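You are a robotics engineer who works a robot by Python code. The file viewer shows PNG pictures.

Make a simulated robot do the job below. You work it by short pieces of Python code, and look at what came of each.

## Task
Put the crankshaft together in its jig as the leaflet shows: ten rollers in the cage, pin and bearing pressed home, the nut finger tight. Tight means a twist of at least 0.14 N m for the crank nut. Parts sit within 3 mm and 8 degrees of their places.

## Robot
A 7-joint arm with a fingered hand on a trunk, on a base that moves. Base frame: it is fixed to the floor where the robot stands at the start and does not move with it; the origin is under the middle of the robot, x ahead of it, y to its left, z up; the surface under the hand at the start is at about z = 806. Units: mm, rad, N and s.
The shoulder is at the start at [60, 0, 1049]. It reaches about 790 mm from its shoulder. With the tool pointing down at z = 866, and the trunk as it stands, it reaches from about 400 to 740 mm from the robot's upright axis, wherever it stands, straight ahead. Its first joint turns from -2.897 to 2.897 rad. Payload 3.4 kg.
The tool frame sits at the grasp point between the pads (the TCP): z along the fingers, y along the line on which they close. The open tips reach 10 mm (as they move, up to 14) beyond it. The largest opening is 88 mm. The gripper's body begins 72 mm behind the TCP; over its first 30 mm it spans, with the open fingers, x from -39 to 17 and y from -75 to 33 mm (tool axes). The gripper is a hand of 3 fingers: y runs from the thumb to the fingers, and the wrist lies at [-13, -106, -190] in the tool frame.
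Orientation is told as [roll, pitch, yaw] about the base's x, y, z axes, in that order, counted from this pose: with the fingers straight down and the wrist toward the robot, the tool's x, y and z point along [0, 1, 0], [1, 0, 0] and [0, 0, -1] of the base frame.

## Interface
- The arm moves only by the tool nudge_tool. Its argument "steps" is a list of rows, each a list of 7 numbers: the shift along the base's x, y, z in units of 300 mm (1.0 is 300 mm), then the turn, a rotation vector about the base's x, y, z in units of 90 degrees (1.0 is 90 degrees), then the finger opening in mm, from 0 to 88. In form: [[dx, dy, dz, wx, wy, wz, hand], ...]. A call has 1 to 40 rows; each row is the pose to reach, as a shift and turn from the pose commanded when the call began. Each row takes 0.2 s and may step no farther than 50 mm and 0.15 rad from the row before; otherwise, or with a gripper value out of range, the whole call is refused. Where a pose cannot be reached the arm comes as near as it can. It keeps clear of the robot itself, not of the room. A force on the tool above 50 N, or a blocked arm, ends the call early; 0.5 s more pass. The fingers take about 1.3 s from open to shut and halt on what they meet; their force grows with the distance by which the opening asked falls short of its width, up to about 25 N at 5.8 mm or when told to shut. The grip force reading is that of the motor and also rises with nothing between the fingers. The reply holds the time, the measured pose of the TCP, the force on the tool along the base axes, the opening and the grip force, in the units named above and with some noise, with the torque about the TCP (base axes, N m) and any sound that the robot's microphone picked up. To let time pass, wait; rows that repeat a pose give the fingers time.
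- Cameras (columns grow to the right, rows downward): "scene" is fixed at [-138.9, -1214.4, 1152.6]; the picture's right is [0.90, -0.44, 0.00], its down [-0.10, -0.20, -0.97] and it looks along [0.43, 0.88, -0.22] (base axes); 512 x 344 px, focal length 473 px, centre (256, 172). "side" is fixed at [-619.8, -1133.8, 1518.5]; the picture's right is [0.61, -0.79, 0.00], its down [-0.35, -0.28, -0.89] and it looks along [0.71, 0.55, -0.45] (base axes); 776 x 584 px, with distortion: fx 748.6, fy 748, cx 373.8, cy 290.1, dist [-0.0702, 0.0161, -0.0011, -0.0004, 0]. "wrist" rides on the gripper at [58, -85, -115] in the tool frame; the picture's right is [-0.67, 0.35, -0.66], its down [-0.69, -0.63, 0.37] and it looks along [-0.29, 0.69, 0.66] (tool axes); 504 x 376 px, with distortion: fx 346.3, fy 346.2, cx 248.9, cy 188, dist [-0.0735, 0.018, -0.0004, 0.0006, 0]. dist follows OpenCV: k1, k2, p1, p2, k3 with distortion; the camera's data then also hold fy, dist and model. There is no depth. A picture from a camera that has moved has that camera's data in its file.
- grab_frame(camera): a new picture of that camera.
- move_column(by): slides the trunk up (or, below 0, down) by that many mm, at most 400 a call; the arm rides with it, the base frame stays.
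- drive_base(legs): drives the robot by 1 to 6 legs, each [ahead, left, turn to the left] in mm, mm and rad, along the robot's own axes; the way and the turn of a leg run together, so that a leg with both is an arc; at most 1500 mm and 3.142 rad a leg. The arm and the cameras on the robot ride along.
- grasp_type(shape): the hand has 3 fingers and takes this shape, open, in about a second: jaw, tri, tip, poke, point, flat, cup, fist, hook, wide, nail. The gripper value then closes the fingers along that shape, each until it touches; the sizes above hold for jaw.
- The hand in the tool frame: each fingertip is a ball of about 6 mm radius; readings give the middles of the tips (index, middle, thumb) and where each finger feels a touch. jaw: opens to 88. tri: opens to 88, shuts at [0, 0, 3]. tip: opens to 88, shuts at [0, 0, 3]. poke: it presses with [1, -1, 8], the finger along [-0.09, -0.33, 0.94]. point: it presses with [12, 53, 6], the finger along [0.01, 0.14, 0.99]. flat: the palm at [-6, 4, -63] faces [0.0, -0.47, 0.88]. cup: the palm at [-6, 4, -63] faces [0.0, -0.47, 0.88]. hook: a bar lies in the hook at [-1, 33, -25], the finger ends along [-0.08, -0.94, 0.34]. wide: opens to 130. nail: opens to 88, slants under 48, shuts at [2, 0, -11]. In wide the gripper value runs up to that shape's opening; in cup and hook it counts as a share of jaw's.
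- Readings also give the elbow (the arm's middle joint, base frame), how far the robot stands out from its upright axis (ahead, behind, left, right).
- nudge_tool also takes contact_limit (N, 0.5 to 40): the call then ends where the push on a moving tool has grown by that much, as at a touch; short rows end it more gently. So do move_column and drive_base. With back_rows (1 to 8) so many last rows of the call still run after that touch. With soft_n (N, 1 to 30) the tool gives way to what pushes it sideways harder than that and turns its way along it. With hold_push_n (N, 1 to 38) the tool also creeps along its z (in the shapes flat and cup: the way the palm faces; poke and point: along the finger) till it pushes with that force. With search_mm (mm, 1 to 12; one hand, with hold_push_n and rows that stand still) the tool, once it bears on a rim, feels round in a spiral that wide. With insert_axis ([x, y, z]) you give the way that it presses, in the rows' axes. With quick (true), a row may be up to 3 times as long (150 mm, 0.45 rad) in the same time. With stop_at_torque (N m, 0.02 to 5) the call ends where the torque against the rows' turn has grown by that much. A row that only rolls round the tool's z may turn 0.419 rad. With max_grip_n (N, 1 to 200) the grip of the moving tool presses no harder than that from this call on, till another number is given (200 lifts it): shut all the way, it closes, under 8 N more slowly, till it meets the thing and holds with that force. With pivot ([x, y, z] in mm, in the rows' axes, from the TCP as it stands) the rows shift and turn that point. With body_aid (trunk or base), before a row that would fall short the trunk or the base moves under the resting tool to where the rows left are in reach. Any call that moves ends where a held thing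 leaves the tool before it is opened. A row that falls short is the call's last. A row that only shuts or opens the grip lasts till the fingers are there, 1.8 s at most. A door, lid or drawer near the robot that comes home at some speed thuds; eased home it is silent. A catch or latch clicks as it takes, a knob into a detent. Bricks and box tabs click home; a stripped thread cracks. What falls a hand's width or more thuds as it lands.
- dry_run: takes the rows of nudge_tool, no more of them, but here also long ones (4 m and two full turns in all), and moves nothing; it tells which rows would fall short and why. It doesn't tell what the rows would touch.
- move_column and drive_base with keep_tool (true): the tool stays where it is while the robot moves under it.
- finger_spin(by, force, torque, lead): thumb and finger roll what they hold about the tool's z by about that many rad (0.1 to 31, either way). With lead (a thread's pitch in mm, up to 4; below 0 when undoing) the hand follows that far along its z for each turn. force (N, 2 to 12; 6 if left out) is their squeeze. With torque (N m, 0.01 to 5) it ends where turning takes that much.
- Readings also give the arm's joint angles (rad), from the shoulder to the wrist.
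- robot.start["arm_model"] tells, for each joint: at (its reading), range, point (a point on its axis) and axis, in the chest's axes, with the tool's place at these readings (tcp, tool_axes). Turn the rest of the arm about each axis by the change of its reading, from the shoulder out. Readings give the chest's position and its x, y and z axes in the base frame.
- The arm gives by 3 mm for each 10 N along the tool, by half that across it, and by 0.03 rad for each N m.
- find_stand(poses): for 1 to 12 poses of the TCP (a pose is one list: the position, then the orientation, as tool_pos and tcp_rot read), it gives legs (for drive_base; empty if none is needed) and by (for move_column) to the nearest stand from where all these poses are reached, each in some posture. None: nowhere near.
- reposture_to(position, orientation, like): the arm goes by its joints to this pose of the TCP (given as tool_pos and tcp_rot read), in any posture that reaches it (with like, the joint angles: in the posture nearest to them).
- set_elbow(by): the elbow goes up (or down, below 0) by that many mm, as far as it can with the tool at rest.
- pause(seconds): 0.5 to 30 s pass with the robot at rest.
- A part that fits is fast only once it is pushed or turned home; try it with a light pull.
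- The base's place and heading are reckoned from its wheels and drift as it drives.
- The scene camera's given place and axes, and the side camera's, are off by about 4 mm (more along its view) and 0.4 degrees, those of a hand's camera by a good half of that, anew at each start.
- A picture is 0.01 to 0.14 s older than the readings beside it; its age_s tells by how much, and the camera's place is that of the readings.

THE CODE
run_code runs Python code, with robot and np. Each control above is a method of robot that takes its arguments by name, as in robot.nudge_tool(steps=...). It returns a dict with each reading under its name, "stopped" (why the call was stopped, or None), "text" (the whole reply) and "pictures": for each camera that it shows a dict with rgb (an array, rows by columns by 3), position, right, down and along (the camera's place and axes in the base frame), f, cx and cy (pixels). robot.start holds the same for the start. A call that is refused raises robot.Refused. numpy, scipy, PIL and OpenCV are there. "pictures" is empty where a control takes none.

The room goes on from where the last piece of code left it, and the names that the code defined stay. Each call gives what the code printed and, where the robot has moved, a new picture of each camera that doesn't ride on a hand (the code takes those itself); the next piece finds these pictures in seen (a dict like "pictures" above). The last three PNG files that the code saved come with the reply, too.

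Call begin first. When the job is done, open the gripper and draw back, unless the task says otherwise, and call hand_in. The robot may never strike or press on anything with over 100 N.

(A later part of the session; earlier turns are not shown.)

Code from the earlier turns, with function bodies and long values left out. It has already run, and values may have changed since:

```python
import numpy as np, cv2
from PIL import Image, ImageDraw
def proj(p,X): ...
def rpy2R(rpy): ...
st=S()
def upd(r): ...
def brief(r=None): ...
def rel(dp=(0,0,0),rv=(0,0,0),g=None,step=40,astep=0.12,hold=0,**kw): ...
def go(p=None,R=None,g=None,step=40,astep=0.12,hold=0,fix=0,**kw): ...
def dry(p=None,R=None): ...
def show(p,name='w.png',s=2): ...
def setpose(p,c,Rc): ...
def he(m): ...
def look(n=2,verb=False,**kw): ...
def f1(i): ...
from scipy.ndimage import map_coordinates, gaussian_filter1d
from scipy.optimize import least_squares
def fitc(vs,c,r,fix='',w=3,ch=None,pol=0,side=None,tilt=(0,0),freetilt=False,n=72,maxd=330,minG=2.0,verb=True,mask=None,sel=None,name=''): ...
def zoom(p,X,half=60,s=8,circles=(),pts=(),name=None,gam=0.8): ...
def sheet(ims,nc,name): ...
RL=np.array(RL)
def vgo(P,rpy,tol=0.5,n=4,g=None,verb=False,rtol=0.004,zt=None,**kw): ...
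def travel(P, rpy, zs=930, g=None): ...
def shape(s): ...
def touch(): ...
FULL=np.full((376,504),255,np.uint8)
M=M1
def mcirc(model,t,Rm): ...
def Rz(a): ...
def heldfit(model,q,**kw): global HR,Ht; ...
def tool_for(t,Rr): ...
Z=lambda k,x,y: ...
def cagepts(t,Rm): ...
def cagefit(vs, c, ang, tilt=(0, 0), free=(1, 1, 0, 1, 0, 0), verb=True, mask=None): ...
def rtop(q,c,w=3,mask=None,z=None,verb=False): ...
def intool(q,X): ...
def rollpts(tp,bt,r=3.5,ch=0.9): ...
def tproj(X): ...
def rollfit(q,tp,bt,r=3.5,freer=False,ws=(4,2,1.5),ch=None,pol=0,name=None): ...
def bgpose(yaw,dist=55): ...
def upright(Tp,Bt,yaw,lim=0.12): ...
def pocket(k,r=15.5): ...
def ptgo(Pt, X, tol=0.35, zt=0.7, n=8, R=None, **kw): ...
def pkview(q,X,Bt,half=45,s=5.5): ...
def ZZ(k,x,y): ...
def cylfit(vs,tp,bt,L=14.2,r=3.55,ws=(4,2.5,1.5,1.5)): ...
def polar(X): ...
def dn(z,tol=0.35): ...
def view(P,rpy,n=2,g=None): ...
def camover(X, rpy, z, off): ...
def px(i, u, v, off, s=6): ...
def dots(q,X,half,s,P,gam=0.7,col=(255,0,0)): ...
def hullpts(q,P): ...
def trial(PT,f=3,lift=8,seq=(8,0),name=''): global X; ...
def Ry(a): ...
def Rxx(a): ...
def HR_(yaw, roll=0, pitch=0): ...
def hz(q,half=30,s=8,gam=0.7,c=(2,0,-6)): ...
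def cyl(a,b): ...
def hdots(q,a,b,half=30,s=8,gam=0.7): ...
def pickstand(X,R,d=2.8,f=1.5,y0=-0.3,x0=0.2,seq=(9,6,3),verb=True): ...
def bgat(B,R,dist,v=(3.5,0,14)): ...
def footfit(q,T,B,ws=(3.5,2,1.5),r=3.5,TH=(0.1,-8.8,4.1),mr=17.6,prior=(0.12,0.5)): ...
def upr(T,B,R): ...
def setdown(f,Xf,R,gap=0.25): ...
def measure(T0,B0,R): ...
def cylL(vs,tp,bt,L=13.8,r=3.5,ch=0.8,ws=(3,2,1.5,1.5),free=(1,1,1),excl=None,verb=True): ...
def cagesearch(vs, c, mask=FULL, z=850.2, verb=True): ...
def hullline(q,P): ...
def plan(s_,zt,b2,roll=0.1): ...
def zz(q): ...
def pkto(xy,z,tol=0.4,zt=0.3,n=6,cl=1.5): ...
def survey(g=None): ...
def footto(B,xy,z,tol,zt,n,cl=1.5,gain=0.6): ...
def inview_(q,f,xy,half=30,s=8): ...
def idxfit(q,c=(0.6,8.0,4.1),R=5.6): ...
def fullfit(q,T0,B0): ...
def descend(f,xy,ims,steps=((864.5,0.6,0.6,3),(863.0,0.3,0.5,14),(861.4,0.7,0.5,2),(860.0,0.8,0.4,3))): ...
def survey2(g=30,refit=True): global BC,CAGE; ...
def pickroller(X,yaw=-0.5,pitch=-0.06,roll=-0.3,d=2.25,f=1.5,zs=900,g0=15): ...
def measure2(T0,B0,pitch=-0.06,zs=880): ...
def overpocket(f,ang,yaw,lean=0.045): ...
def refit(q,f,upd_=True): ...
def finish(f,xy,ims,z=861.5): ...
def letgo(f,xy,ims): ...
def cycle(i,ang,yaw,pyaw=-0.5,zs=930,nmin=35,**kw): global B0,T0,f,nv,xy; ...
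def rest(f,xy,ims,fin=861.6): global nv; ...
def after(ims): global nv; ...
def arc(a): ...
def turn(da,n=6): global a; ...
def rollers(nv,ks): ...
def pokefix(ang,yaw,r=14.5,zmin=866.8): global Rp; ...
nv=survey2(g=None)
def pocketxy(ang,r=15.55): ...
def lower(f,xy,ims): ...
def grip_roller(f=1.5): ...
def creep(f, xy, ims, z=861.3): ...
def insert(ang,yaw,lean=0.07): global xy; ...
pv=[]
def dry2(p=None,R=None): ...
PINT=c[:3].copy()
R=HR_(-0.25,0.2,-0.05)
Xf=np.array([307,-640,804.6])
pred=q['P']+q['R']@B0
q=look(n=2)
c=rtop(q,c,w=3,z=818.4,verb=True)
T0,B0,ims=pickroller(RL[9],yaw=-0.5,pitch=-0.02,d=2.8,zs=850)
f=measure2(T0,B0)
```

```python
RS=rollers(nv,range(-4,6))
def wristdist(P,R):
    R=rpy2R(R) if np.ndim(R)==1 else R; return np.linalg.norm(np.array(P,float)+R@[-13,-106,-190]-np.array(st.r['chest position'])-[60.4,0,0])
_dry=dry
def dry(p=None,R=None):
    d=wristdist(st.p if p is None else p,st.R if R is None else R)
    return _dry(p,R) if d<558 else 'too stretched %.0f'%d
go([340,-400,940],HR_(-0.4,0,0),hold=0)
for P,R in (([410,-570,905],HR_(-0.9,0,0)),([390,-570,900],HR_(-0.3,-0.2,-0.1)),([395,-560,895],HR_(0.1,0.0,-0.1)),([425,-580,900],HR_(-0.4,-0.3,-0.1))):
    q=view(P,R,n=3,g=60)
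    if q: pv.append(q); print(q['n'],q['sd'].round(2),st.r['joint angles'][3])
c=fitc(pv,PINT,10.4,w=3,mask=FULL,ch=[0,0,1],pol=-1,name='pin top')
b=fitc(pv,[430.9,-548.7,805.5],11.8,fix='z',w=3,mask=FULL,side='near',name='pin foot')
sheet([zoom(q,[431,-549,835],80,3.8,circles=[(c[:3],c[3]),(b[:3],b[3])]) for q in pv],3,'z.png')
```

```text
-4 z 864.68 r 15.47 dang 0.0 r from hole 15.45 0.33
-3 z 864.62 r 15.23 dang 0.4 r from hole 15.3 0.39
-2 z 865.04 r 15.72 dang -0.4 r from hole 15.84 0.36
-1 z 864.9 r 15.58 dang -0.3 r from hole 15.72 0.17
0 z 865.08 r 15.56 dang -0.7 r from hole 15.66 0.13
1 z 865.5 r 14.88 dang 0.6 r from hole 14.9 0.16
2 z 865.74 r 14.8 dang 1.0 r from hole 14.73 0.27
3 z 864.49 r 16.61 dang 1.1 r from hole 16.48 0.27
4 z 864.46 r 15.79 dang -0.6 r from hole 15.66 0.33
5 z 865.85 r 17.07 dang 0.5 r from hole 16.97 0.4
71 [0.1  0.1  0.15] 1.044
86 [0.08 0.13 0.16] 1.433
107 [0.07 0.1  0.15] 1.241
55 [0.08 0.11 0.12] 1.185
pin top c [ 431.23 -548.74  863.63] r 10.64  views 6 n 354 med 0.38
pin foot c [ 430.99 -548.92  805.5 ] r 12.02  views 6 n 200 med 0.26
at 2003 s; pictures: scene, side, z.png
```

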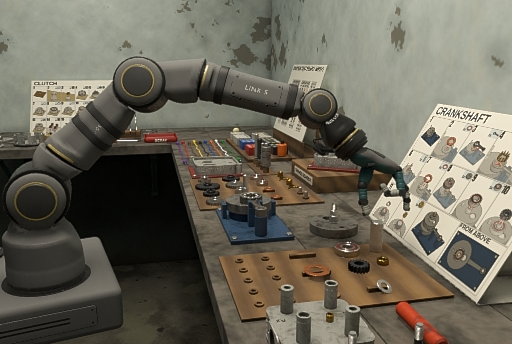

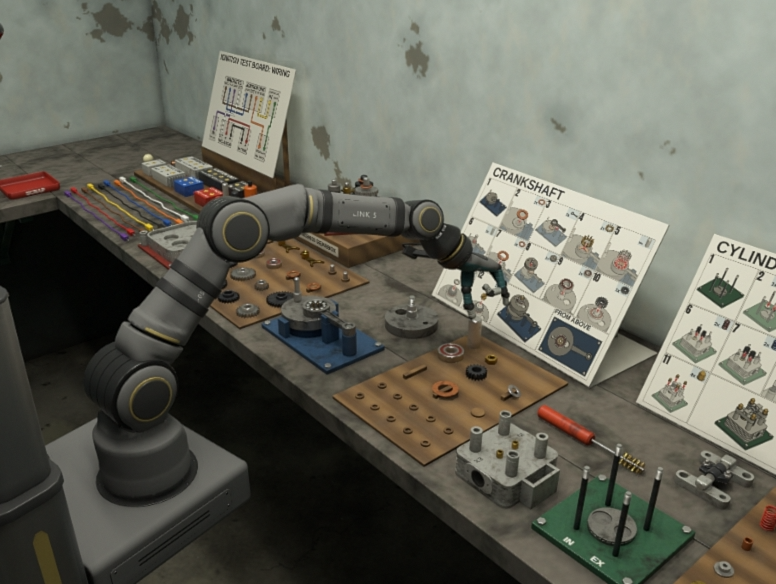

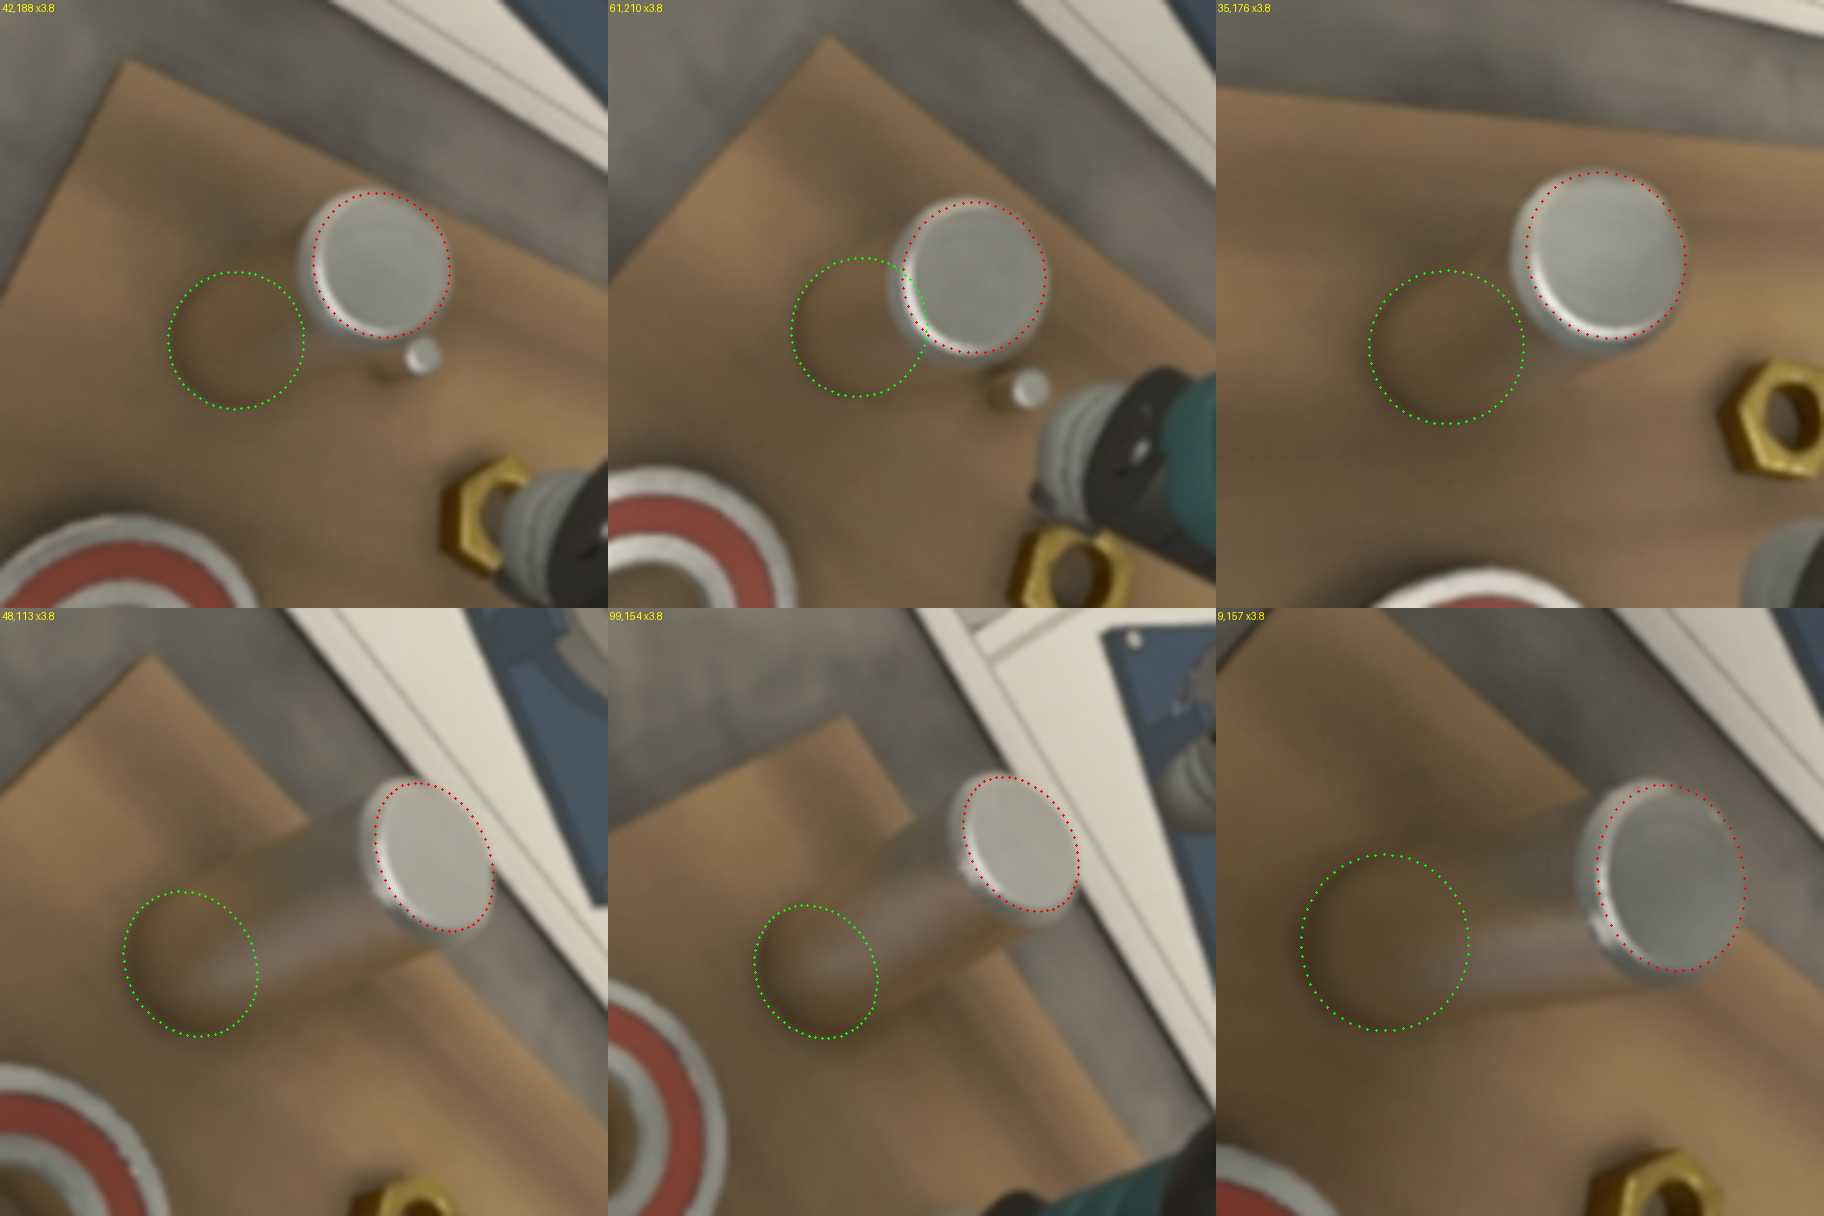

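```python
PINT=np.array([431.1,-548.8,863.8]); R=HR_(-0.4,0,0); PT=np.array([0.1,1.2,4.1-11.])
go([410,-550,915],R,hold=0); shape('tri'); rel(g=40,hold=2)
q=vgo(PINT-R@PT+[0,0,30],R,tol=0.8); q,e,s=ptgo(PT,PINT+[0,0,8],tol=0.7,n=3,contact_limit=3); q,e,s=ptgo(PT,PINT,tol=0.4,zt=0.6,n=10,contact_limit=3); print(e,s)
q=look(n=2); ims=[zoom(q,PINT-[0,0,25],70,4.5,circles=[(PINT,10.6),(PINT-[0,0,58.3],12)])]; T0=intool(q,PINT); B0=intool(q,PINT-[0,0,59.5]); print(T0,B0)
for g in (30,26,23,20): rel(g=g,hold=2,max_grip_n=4)
touch(); brief(); rel(g=0,hold=3,max_grip_n=12); touch(); brief(); q=look(n=2); ims.append(zoom(q,PINT-[0,0,25],70,4.5,circles=[(PINT,10.6),(PINT-[0,0,58.3],12)]))
sheet(ims,2,'z.png')
```

```text
at [ 430.09 -548.4   886.49] rpy [-0.005  0.003 -0.397] err [-0.14 -0.03  0.41] n 59 sd [0.06 0.1  0.14]
[ 0.109  0.319 -0.049] None
[ 0.471  1.136 -6.871] [ 0.71   1.258 52.628]
    ['touch: [-, [-4.7, 11.0, 4.1], -]'] [[6.9, 17.3, 3.7], [-8.4, 15.5, 3.5], [0.4, -17.0, 2.8]]
t 2018.7 pos [428.8, -549.1, 857.5] rot [-0.005, 0.002, -0.398] F [0.1, -0.2, 0.15] T [-0.02, 0.01, 0.0] gap 19.3 gf 0.0 stop: None
    touch: [-, [-4.7, 11.0, 4.1], -] | joints allow a turn about the tool's z of: [1.047, -0.873]
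    ['touch: [[6.6, 11.0, 3.7], [-5.3, 11.2, 3.7], [-0.2, -10.7, 1.8]]'] [[7.8, 14.5, 4.2], [-7.0, 14.9, 2.8], [0.3, -14.7, 3.3]]
t 2020.6 pos [427.6, -548.9, 857.8] rot [-0.005, 0.002, -0.398] F [0.34, 0.1, 0.34] T [0.0, -0.02, 0.0] gap 16.2 gf 11.6 stop: None
    touch: [[6.6, 11.0, 3.7], [-5.3, 11.2, 3.7], [-0.2, -10.7, 1.8]] | joints allow a turn about the tool's z of: [1.047, -0.873]
at 2021 s; pictures: scene, side, z.png
```

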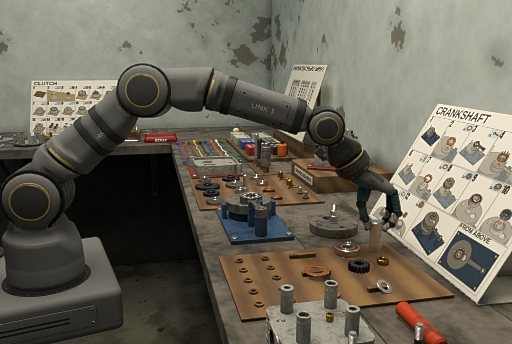

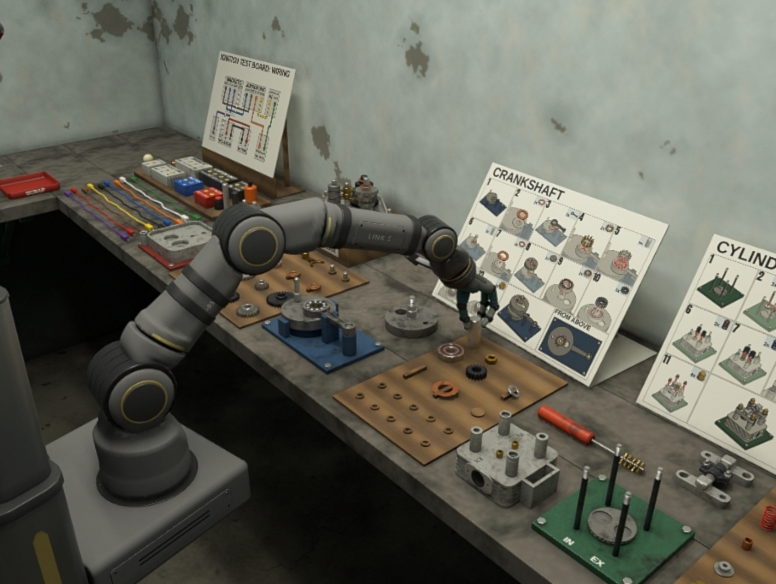

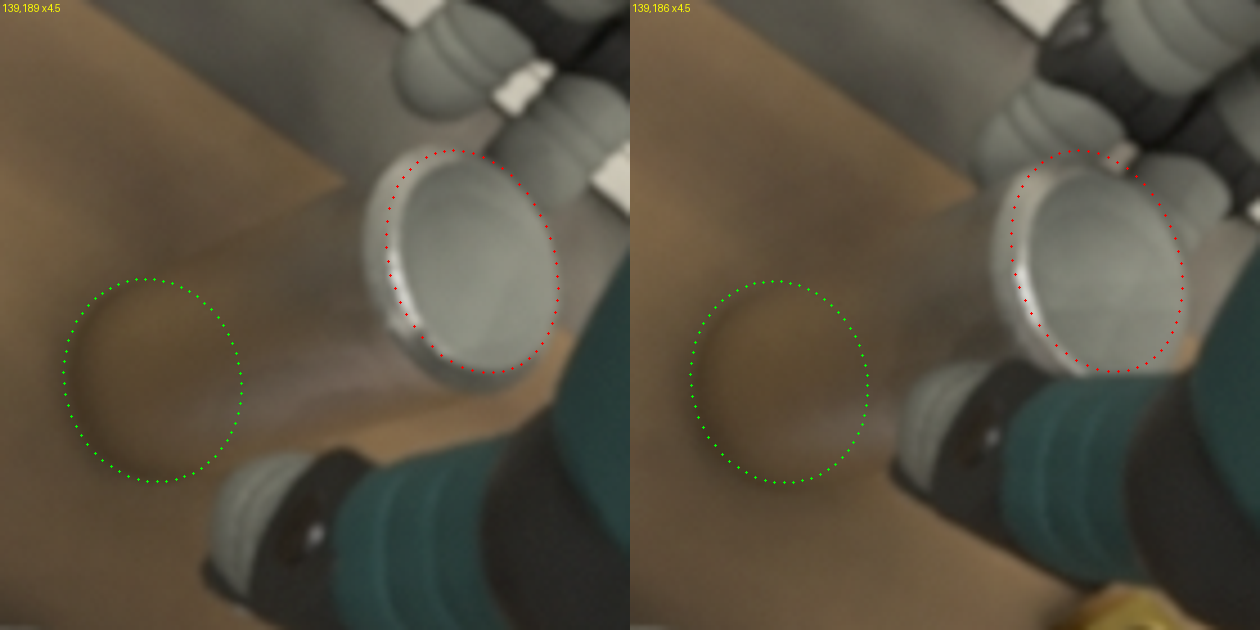

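```python
import inspect, os
import glob
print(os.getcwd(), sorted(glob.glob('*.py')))
import re
txt=''
for f in sorted(glob.glob('h*.py'),key=lambda s:int(re.findall(r'\d+',s)[0])):
    txt+='\n#### '+f+'\n'+open(f).read()
print(len(txt))
print(txt[:15000])
```

```text
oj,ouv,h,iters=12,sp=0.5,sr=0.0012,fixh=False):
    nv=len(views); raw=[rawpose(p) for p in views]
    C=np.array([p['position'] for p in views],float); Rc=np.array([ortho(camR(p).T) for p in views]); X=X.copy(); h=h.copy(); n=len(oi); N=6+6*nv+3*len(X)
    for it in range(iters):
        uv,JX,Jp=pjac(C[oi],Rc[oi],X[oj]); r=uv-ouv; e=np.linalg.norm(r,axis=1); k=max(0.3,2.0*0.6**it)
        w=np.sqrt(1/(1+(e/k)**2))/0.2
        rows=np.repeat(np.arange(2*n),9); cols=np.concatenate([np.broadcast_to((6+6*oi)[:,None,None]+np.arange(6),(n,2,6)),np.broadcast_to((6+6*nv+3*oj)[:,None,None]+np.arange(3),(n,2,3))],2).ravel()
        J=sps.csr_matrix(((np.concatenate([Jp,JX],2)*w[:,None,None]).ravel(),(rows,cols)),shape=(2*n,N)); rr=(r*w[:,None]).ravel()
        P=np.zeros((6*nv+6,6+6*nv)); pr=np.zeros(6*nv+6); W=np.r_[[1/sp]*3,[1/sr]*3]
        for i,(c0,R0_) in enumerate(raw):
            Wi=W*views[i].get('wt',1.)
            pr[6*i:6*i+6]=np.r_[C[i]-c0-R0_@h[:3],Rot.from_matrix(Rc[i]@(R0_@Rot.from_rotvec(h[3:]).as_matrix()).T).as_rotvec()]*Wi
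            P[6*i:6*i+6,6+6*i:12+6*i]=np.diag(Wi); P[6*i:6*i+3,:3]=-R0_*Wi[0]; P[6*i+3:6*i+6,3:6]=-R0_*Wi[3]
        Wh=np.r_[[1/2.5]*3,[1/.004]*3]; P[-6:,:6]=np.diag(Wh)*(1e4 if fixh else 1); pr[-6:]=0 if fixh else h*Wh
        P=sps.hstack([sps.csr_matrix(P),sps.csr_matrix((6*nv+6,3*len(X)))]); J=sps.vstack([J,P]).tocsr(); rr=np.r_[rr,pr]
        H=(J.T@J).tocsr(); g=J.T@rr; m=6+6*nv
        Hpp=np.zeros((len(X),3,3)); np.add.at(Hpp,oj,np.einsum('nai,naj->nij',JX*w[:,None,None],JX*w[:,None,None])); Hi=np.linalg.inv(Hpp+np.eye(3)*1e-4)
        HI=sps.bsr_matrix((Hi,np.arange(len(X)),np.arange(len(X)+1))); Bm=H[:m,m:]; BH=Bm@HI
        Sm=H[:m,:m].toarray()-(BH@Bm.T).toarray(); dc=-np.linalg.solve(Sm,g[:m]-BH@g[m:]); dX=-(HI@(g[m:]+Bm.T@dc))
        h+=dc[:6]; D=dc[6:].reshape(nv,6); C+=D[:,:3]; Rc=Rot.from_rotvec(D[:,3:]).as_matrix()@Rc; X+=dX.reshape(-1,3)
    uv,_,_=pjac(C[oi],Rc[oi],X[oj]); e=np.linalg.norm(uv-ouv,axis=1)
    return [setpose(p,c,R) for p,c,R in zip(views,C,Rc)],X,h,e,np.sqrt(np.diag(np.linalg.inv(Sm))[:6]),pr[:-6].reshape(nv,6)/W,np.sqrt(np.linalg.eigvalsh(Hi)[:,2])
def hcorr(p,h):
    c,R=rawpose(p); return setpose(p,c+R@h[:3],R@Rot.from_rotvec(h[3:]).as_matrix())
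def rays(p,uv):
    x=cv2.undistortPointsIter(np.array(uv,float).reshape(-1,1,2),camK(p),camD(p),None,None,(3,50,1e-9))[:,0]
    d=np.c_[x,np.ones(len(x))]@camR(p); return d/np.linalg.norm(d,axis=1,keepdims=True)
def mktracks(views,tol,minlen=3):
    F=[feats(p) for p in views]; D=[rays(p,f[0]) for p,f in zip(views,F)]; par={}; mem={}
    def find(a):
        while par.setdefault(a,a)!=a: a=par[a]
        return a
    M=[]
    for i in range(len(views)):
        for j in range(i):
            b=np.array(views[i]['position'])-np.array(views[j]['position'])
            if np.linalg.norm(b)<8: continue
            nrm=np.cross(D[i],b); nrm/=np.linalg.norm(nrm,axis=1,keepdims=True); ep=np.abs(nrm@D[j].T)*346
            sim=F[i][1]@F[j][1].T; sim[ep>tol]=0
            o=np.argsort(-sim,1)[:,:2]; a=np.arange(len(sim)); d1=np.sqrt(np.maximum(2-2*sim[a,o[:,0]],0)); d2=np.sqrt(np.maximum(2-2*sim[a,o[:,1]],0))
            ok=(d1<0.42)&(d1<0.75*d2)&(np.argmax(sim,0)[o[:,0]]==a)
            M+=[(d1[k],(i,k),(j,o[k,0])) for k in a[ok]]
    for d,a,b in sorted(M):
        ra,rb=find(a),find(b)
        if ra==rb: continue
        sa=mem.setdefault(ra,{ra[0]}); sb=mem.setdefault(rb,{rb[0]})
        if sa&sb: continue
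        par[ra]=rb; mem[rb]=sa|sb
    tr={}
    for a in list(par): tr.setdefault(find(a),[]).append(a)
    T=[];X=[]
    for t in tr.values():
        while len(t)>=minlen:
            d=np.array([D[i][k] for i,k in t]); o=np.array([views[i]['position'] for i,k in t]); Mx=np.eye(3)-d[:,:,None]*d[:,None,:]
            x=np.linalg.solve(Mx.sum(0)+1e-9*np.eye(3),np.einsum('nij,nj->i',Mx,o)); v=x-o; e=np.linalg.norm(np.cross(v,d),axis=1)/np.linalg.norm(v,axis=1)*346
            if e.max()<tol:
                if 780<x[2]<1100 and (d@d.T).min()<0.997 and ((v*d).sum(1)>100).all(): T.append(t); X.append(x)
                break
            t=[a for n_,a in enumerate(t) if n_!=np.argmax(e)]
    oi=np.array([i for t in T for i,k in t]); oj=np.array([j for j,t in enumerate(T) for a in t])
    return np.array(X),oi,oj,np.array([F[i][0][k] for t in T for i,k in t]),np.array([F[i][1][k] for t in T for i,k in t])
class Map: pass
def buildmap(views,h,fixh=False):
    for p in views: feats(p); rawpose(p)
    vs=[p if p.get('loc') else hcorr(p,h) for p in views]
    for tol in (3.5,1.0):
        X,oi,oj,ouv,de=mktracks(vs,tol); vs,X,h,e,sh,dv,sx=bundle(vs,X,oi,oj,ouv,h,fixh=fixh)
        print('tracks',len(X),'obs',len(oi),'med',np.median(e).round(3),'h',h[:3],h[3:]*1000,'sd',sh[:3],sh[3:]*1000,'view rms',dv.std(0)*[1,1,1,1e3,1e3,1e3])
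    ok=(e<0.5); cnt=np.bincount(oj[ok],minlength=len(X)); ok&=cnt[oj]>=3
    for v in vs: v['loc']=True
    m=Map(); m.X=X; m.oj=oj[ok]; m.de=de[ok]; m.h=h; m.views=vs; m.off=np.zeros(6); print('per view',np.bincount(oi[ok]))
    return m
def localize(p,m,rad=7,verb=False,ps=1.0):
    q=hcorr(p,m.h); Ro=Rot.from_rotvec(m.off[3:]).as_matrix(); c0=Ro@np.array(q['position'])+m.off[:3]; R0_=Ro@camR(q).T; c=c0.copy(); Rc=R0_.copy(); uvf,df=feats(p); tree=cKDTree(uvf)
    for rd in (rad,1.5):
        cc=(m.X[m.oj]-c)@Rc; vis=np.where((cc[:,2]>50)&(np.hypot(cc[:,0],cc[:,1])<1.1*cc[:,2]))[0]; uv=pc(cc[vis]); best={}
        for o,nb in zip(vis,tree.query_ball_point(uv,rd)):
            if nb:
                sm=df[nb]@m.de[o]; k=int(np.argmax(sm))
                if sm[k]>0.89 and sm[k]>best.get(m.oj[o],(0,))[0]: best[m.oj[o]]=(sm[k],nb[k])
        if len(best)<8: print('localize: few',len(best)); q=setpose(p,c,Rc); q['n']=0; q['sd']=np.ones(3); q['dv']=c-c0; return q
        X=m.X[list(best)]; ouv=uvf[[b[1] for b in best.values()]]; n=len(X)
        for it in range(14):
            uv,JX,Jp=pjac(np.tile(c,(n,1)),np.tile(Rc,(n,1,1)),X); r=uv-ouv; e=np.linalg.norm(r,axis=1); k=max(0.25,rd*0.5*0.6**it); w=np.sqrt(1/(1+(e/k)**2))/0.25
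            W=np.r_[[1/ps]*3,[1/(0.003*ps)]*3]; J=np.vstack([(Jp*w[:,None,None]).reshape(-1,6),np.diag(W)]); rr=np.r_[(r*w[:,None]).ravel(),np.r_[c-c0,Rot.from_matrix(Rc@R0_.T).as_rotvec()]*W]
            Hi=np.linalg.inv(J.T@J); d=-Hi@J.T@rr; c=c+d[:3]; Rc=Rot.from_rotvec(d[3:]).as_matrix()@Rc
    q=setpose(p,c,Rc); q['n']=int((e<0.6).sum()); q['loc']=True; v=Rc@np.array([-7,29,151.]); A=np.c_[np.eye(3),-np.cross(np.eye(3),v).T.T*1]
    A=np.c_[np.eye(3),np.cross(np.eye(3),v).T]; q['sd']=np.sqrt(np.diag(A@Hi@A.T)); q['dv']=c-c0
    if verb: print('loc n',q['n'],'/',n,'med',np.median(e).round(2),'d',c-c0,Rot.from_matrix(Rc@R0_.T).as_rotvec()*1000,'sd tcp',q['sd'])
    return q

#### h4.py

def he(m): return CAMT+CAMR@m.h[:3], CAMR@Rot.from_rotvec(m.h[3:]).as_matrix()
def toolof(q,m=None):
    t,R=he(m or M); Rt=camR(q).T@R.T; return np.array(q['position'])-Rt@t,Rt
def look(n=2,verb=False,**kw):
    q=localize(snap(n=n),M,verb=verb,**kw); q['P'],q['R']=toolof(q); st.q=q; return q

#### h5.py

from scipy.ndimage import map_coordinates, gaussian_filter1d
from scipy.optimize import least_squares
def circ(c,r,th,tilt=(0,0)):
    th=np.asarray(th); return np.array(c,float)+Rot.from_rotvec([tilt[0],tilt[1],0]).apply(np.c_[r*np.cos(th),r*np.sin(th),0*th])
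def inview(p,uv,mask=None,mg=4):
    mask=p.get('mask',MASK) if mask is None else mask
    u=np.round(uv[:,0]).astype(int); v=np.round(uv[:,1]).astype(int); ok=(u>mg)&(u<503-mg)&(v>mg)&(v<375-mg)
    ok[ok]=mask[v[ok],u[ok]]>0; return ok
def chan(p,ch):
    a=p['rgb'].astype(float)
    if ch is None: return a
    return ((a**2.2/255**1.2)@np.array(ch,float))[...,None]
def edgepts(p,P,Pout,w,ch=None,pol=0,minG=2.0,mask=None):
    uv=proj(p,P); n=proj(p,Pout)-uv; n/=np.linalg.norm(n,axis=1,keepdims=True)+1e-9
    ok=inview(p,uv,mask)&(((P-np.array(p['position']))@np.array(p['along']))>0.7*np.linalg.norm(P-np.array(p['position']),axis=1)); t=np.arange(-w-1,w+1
at 2021 s; pictures: none, as the robot has not moved
```

```python
brief(); touch()
r=upd(robot.pause(seconds=1.0)); brief(); F0=np.array(r.get('mean force',r['ft_force']))
q0=look(n=2,verb=True)
r=rel((0,0,10),step=2.5,hold=3); brief(); touch()
q=look(n=3,verb=True); show(q,'w.png',2)
Tt=q['P']+q['R']@T0; Bt=q['P']+q['R']@B0
print(q['P'],Tt,Bt)
zoom(q,(Tt+Bt)/2,half=80,s=6,circles=[(Tt,10.6),(Bt,12)],name='z.png')
```

```text
t 2020.6 pos [427.6, -548.9, 857.8] rot [-0.005, 0.002, -0.398] F [0.34, 0.1, 0.34] T [0.0, -0.02, 0.0] gap 16.2 gf 11.6 stop: None
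    touch: [[6.6, 11.0, 3.7], [-5.3, 11.2, 3.7], [-0.2, -10.7, 1.8]] | joints allow a turn about the tool's z of: [1.047, -0.873]
    ['touch: [[6.6, 11.0, 3.7], [-5.3, 11.2, 3.7], [-0.2, -10.7, 1.8]]'] [[7.8, 14.5, 4.2], [-7.0, 14.9, 2.8], [0.3, -14.7, 3.3]]
t 2021.6 pos [427.9, -548.8, 857.7] rot [-0.005, 0.002, -0.398] F [-0.23, 0.02, -0.04] T [0.01, -0.02, 0.01] gap 16.1 gf 12.2 stop: None
    touch: [[8.3, 10.8, 4.3], [-5.4, 11.5, 3.5], [-0.3, -11.3, 2.8]]
loc n 38 / 76 med 0.6 d [-0.595  0.131  1.483] [ 0.534 -0.146  0.503] sd tcp [0.076 0.111 0.154]
t 2023.1 pos [426.3, -549.0, 867.5] rot [-0.005, 0.002, -0.398] F [-0.04, 0.18, -2.05] T [0.04, -0.02, 0.0] gap 15.8 gf 12.5 stop: None
    touch: [[6.8, 11.0, 4.1], [-6.0, 11.1, 3.1], [1.0, -10.7, 2.9]] | joints allow a turn about the tool's z of: [1.047, -0.873]
    ['touch: [[6.8, 11.0, 4.1], [-6.0, 11.1, 3.1], [1.0, -10.7, 2.9]]'] [[7.8, 14.5, 4.2], [-6.3, 15.2, 2.8], [1.6, -15.0, 3.5]]
loc n 49 / 85 med 0.55 d [-1.786  1.073 -0.76 ] [0.008 1.754 0.695] sd tcp [0.072 0.108 0.15 ]
[ 427.764 -549.321  867.297] [ 429.037 -549.306  874.16 ] [ 428.872 -549.294  814.661]
at 2023 s; pictures: scene, side, w.png, z.png
```

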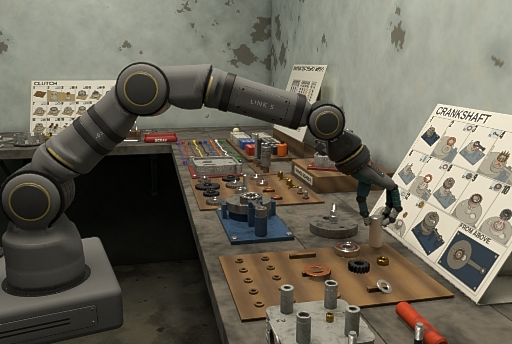

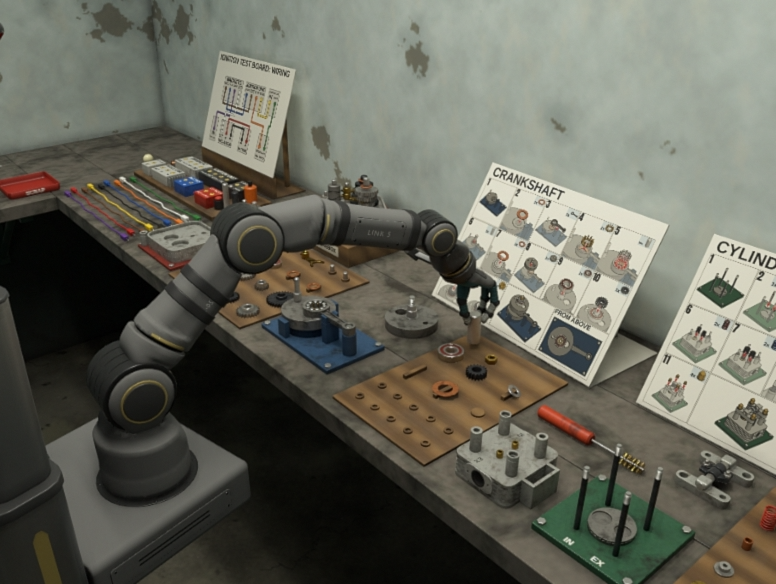

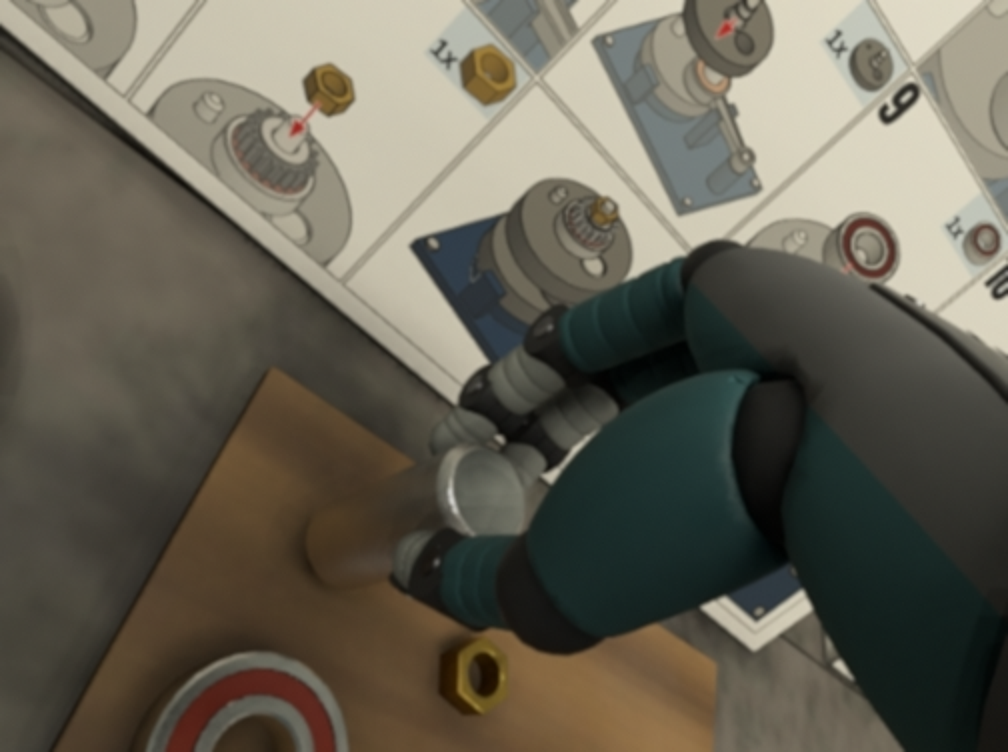

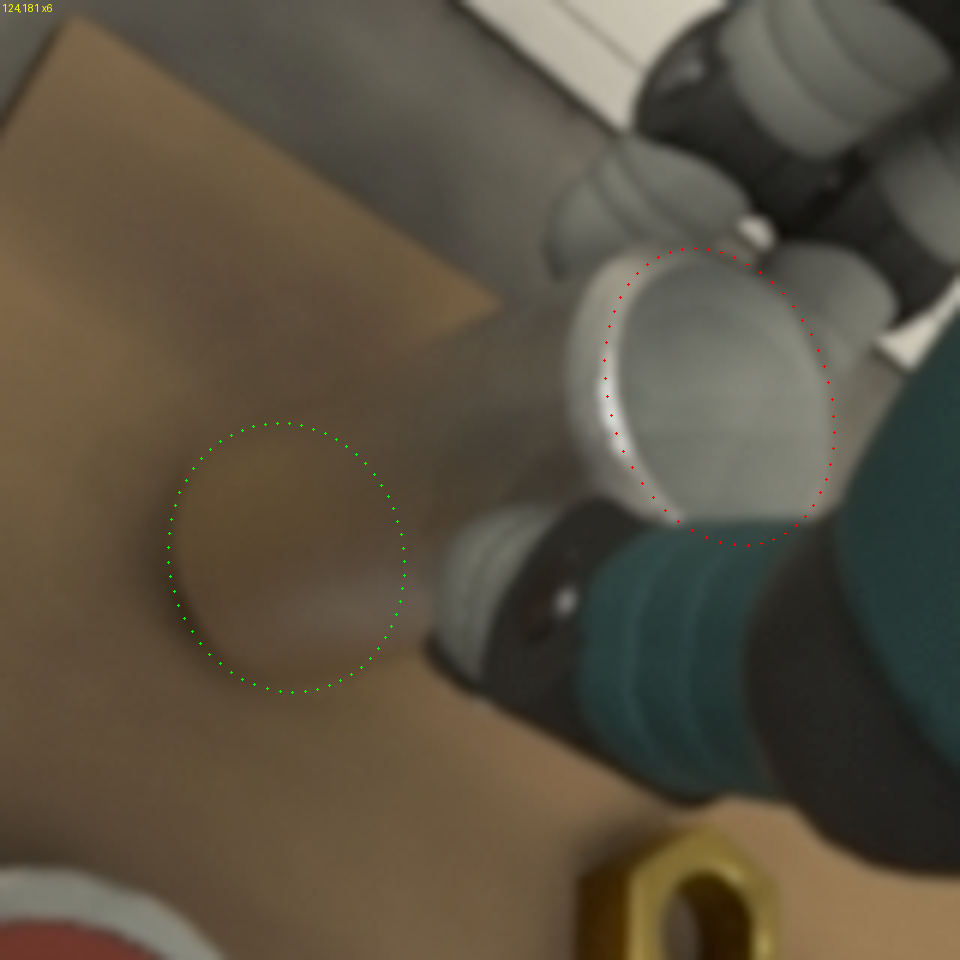

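```python
R=HR_(-0.4,0,0)
for P in ([415,-545,900],[380,-520,935],[300,-400,940]):
    tx=dry(P,R); print(tx[:60]); assert tx.startswith('every')
    go(P,R,step=8,hold=1)
brief(); touch(); print(st.r['elbow'])
q=look(n=3,verb=True); show(q,'w.png',2)
Tt=q['P']+q['R']@T0; Bt=q['P']+q['R']@B0
zoom(q,(Tt+Bt)/2,half=80,s=6,circles=[(Tt,10.6),(Bt,12)],name='z.png')
```

```text
every row is in reach
fingertips at the last pose, as now be
every row is in reach
fingertips at the last pose, as now be
every row is in reach
fingertips at the last pose, as now be
t 2031.8 pos [299.2, -398.4, 940.1] rot [-0.002, -0.001, -0.406] F [-1.3, 0.0, -2.9] T [0.02, 0.0, -0.02] gap 15.8 gf 12.0 stop: None
    touch: [[6.5, 11.9, 3.7], [-5.3, 11.4, 3.3], [0.6, -11.7, 1.9]] | joints allow a turn about the tool's z of: [1.92, -2.269]
    ['touch: [[6.5, 11.9, 3.7], [-5.3, 11.4, 3.3], [0.6, -11.7, 1.9]]'] [[7.8, 14.5, 4.2], [-7.7, 14.5, 3.2], [0.4, -14.6, 1.7]]
[-105.7, -331.9, 1193.4]
loc n 313 / 343 med 0.19 d [0.12  0.513 1.337] [-0.726 -0.209  0.301] sd tcp [0.058 0.067 0.173]
at 2032 s; pictures: scene, side, w.png, z.png
```

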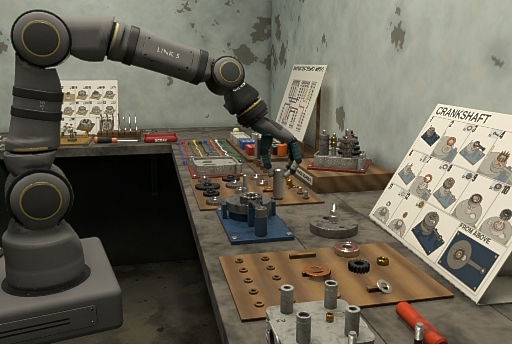

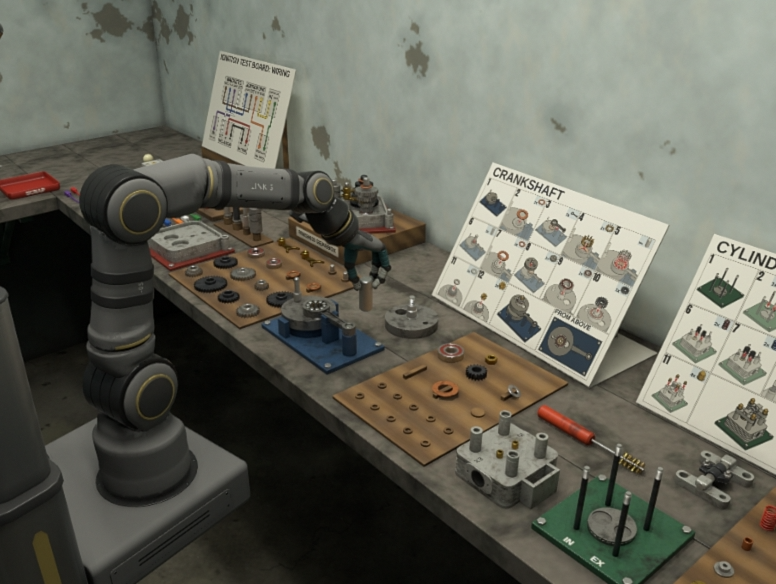

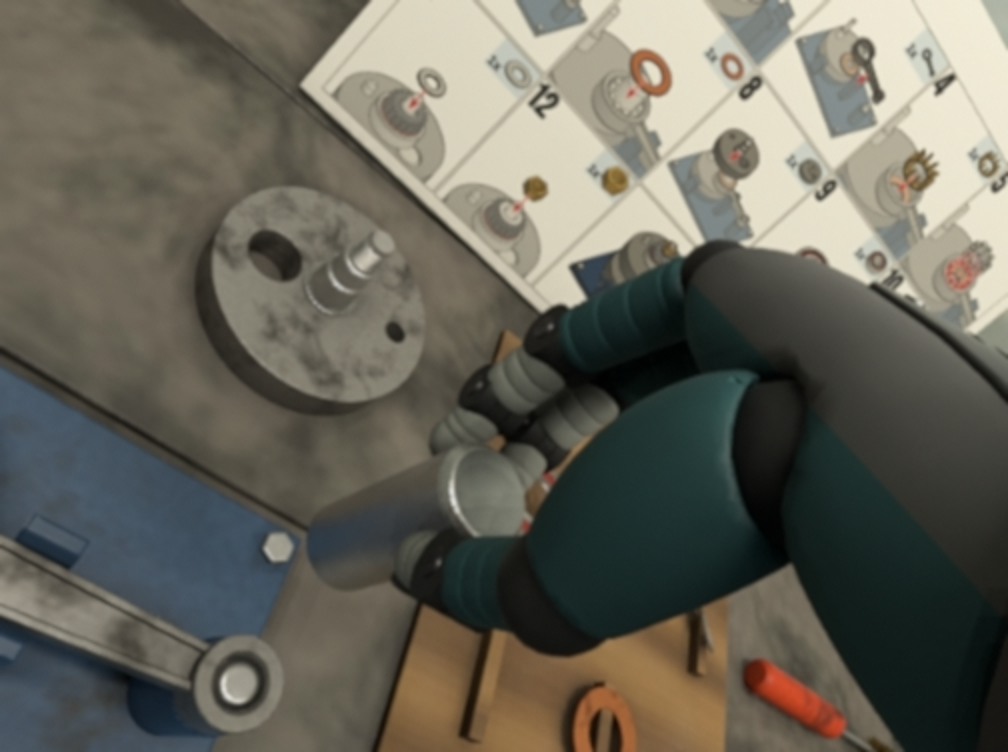

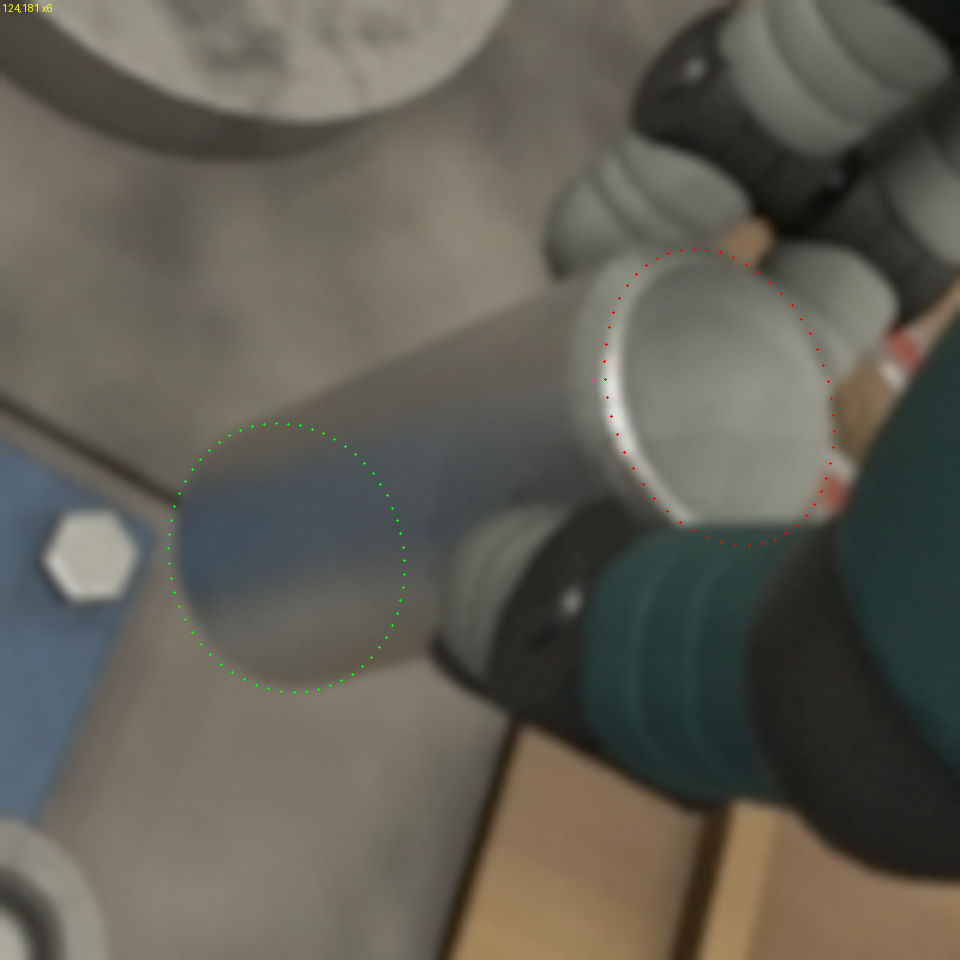

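```python
def toolview(q):
    t,Rr=he(M); return setpose(q,t,Rr)
def hullfit(vs,T,B,prof,excl,ws=(3,2,1.5),pr=(0.05,0.05,1.0),top=None,ming=0.05):
    # vs: views in the frame of T,B. prof: list of (s from top along the axis, r)
    T=np.array(T,float); B=np.array(B,float); a=(B-T)/np.linalg.norm(B-T); ex=np.cross([0,1,0.],a); ex/=np.linalg.norm(ex); ey=np.cross(a,ex); x=np.zeros(5)
    th=np.linspace(0,2*np.pi,72,endpoint=False)
    def ends(x): return T+x[2]*ex+x[3]*ey+x[4]*a, B+x[0]*ex+x[1]*ey+x[4]*a
    def ring(x,s,r,th=th):
        t,b=ends(x); ax=(b-t)/np.linalg.norm(b-t); e1=np.cross(ey,ax); e1/=np.linalg.norm(e1); e2=np.cross(ax,e1)
        return t+ax*s+r*(np.cos(th)[:,None]*e1+np.sin(th)[:,None]*e2)
    def pts(x): return np.concatenate([ring(x,s,r) for s,r in prof])
    for w in ws:
        ob=[]
        for q in vs:
            uv=proj(q,pts(x)); h=cv2.convexHull(uv.astype(np.float32),returnPoints=False)[:,0]; A=[];cen=uv.mean(0); I=(q['rgb']/255.)**2.2
            for i,j in zip(h,np.roll(h,-1)):
                d=uv[j]-uv[i]; l=np.linalg.norm(d); n=np.array([d[1],-d[0]])/max(l,1e-6); n*=np.sign(n@(uv[i]-cen)); k=int(np.ceil(l)); A+=[(i,j,(m+.5)/k,n,l/k) for m in range(k)]
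            i=np.array([a_[0] for a_ in A]); j=np.array([a_[1] for a_ in A]); f=np.array([a_[2] for a_ in A])[:,None]; n=np.array([a_[3] for a_ in A]); wt=np.sqrt([a_[4] for a_ in A]); P=uv[i]*(1-f)+uv[j]*f
            ok=~excl(P); t=np.arange(-w-1,w+1.01,0.25); Q=P[:,None]+t[None,:,None]*n[:,None]
            Sv=np.stack([map_coordinates(I[...,k],[Q[...,1],Q[...,0]],order=3) for k in range(3)],2); G=gaussian_filter1d(Sv,2.4,axis=1,order=1,mode='nearest')*4
            g=np.linalg.norm(G,axis=2)/Sv.mean((1,2))[:,None]; k=np.argmax(g[:,4:-4],1)+4; aa=np.arange(len(k)); g0,g1,g2=g[aa,k-1],g[aa,k],g[aa,k+1]; ok&=(g1>=g0)&(g1>=g2)&(g1>ming)
            E=P+(t[k]+0.125*(g0-g2)/np.minimum(g0-2*g1+g2,-1e-9))[:,None]*n; ob.append((q,i[ok],j[ok],f[ok],n[ok],wt[ok],E[ok]))
        def res(x):
            o=[]
            for q,i,j,f,n,wt,E in ob:
                uv=proj(q,pts(x)); o.append((((uv[i]*(1-f)+uv[j]*f)-E)*n).sum(1)*wt)
            return np.r_[np.concatenate(o),x[:2]*pr[0],x[2:4]*pr[1],x[4]*pr[2]]
        o=least_squares(res,x,loss='cauchy',f_scale=0.3); x=o.x
    t,b=ends(x); st.hull=pts(x); st.E=[o_[6] for o_ in ob]
    print('T',t.round(2),'B',b.round(2),'n',len(o.fun)-5,'med',np.median(np.abs(o.fun[:-5])).round(2)); return t,b
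def hullim(q,half=60,s=8,X=None,E=None):
    uv=proj(q,st.hull); h=cv2.convexHull(uv.astype(np.float32))[:,0]; c=uv.mean(0) if X is None else proj(q,X)[0]; u0=int(c[0])-half; v0=int(c[1])-half
    im=Image.fromarray((255*(q['rgb']/255.)**0.7).astype(np.uint8)).crop((u0,v0,u0+2*half,v0+2*half)).resize((2*half*s,2*half*s),Image.BICUBIC); d=ImageDraw.Draw(im)
    for a_,b_ in zip(h,np.roll(h,-1,0)):
        k=int(np.ceil(np.linalg.norm(b_-a_)/2))
        for m in range(k):
            u,v=(a_+(b_-a_)*m/k+.5-[u0,v0])*s; d.ellipse([u-1,v-1,u+1,v+1],fill=(255,0,0))
    if E is not None:
        for e in E[::2]:
            u,v=(e+.5-[u0,v0])*s; d.ellipse([u-1,v-1,u+1,v+1],fill=(0,255,0))
    return im
PP=[(0,10.5),(1.5,12),(58,12),(59.5,10.5)]
pex=lambda P:(P[:,0]>213)|((P[:,0]>193)&(P[:,1]>260))
hv=[q]
for P in ([270,-350,935],[262,-290,935]):
    assert dry(P,R).startswith('every'); go(P,R,step=8,hold=1); hv.append(look(n=3,verb=True))
ims=[]
for v in hv:
    tv=toolview(v); t,b=hullfit([tv],T0,B0,PP,pex,pr=(0.05,0.5,1.0)); ims.append(hullim(tv,60,5,E=st.E[0]))
sheet(ims,3,'z.png'); show(hv[-1])
```

```text
loc n 324 / 361 med 0.19 d [-0.054 -0.5   -0.277] [ 1.558  0.799 -1.009] sd tcp [0.044 0.041 0.124]
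loc n 317 / 350 med 0.21 d [-0.663  0.029  1.47 ] [-1.301 -0.518  0.345] sd tcp [0.033 0.033 0.121]
T [ 0.32  1.16 -7.17] B [ 1.09  1.01 52.33] n 148 med 0.05
T [ 0.1   1.27 -8.44] B [ 1.64  0.29 51.06] n 144 med 0.12
T [ 0.5  -0.36 -6.82] B [ 0.59  0.62 52.67] n 137 med 0.08
at 2036 s; pictures: scene, side, z.png, w.png
```

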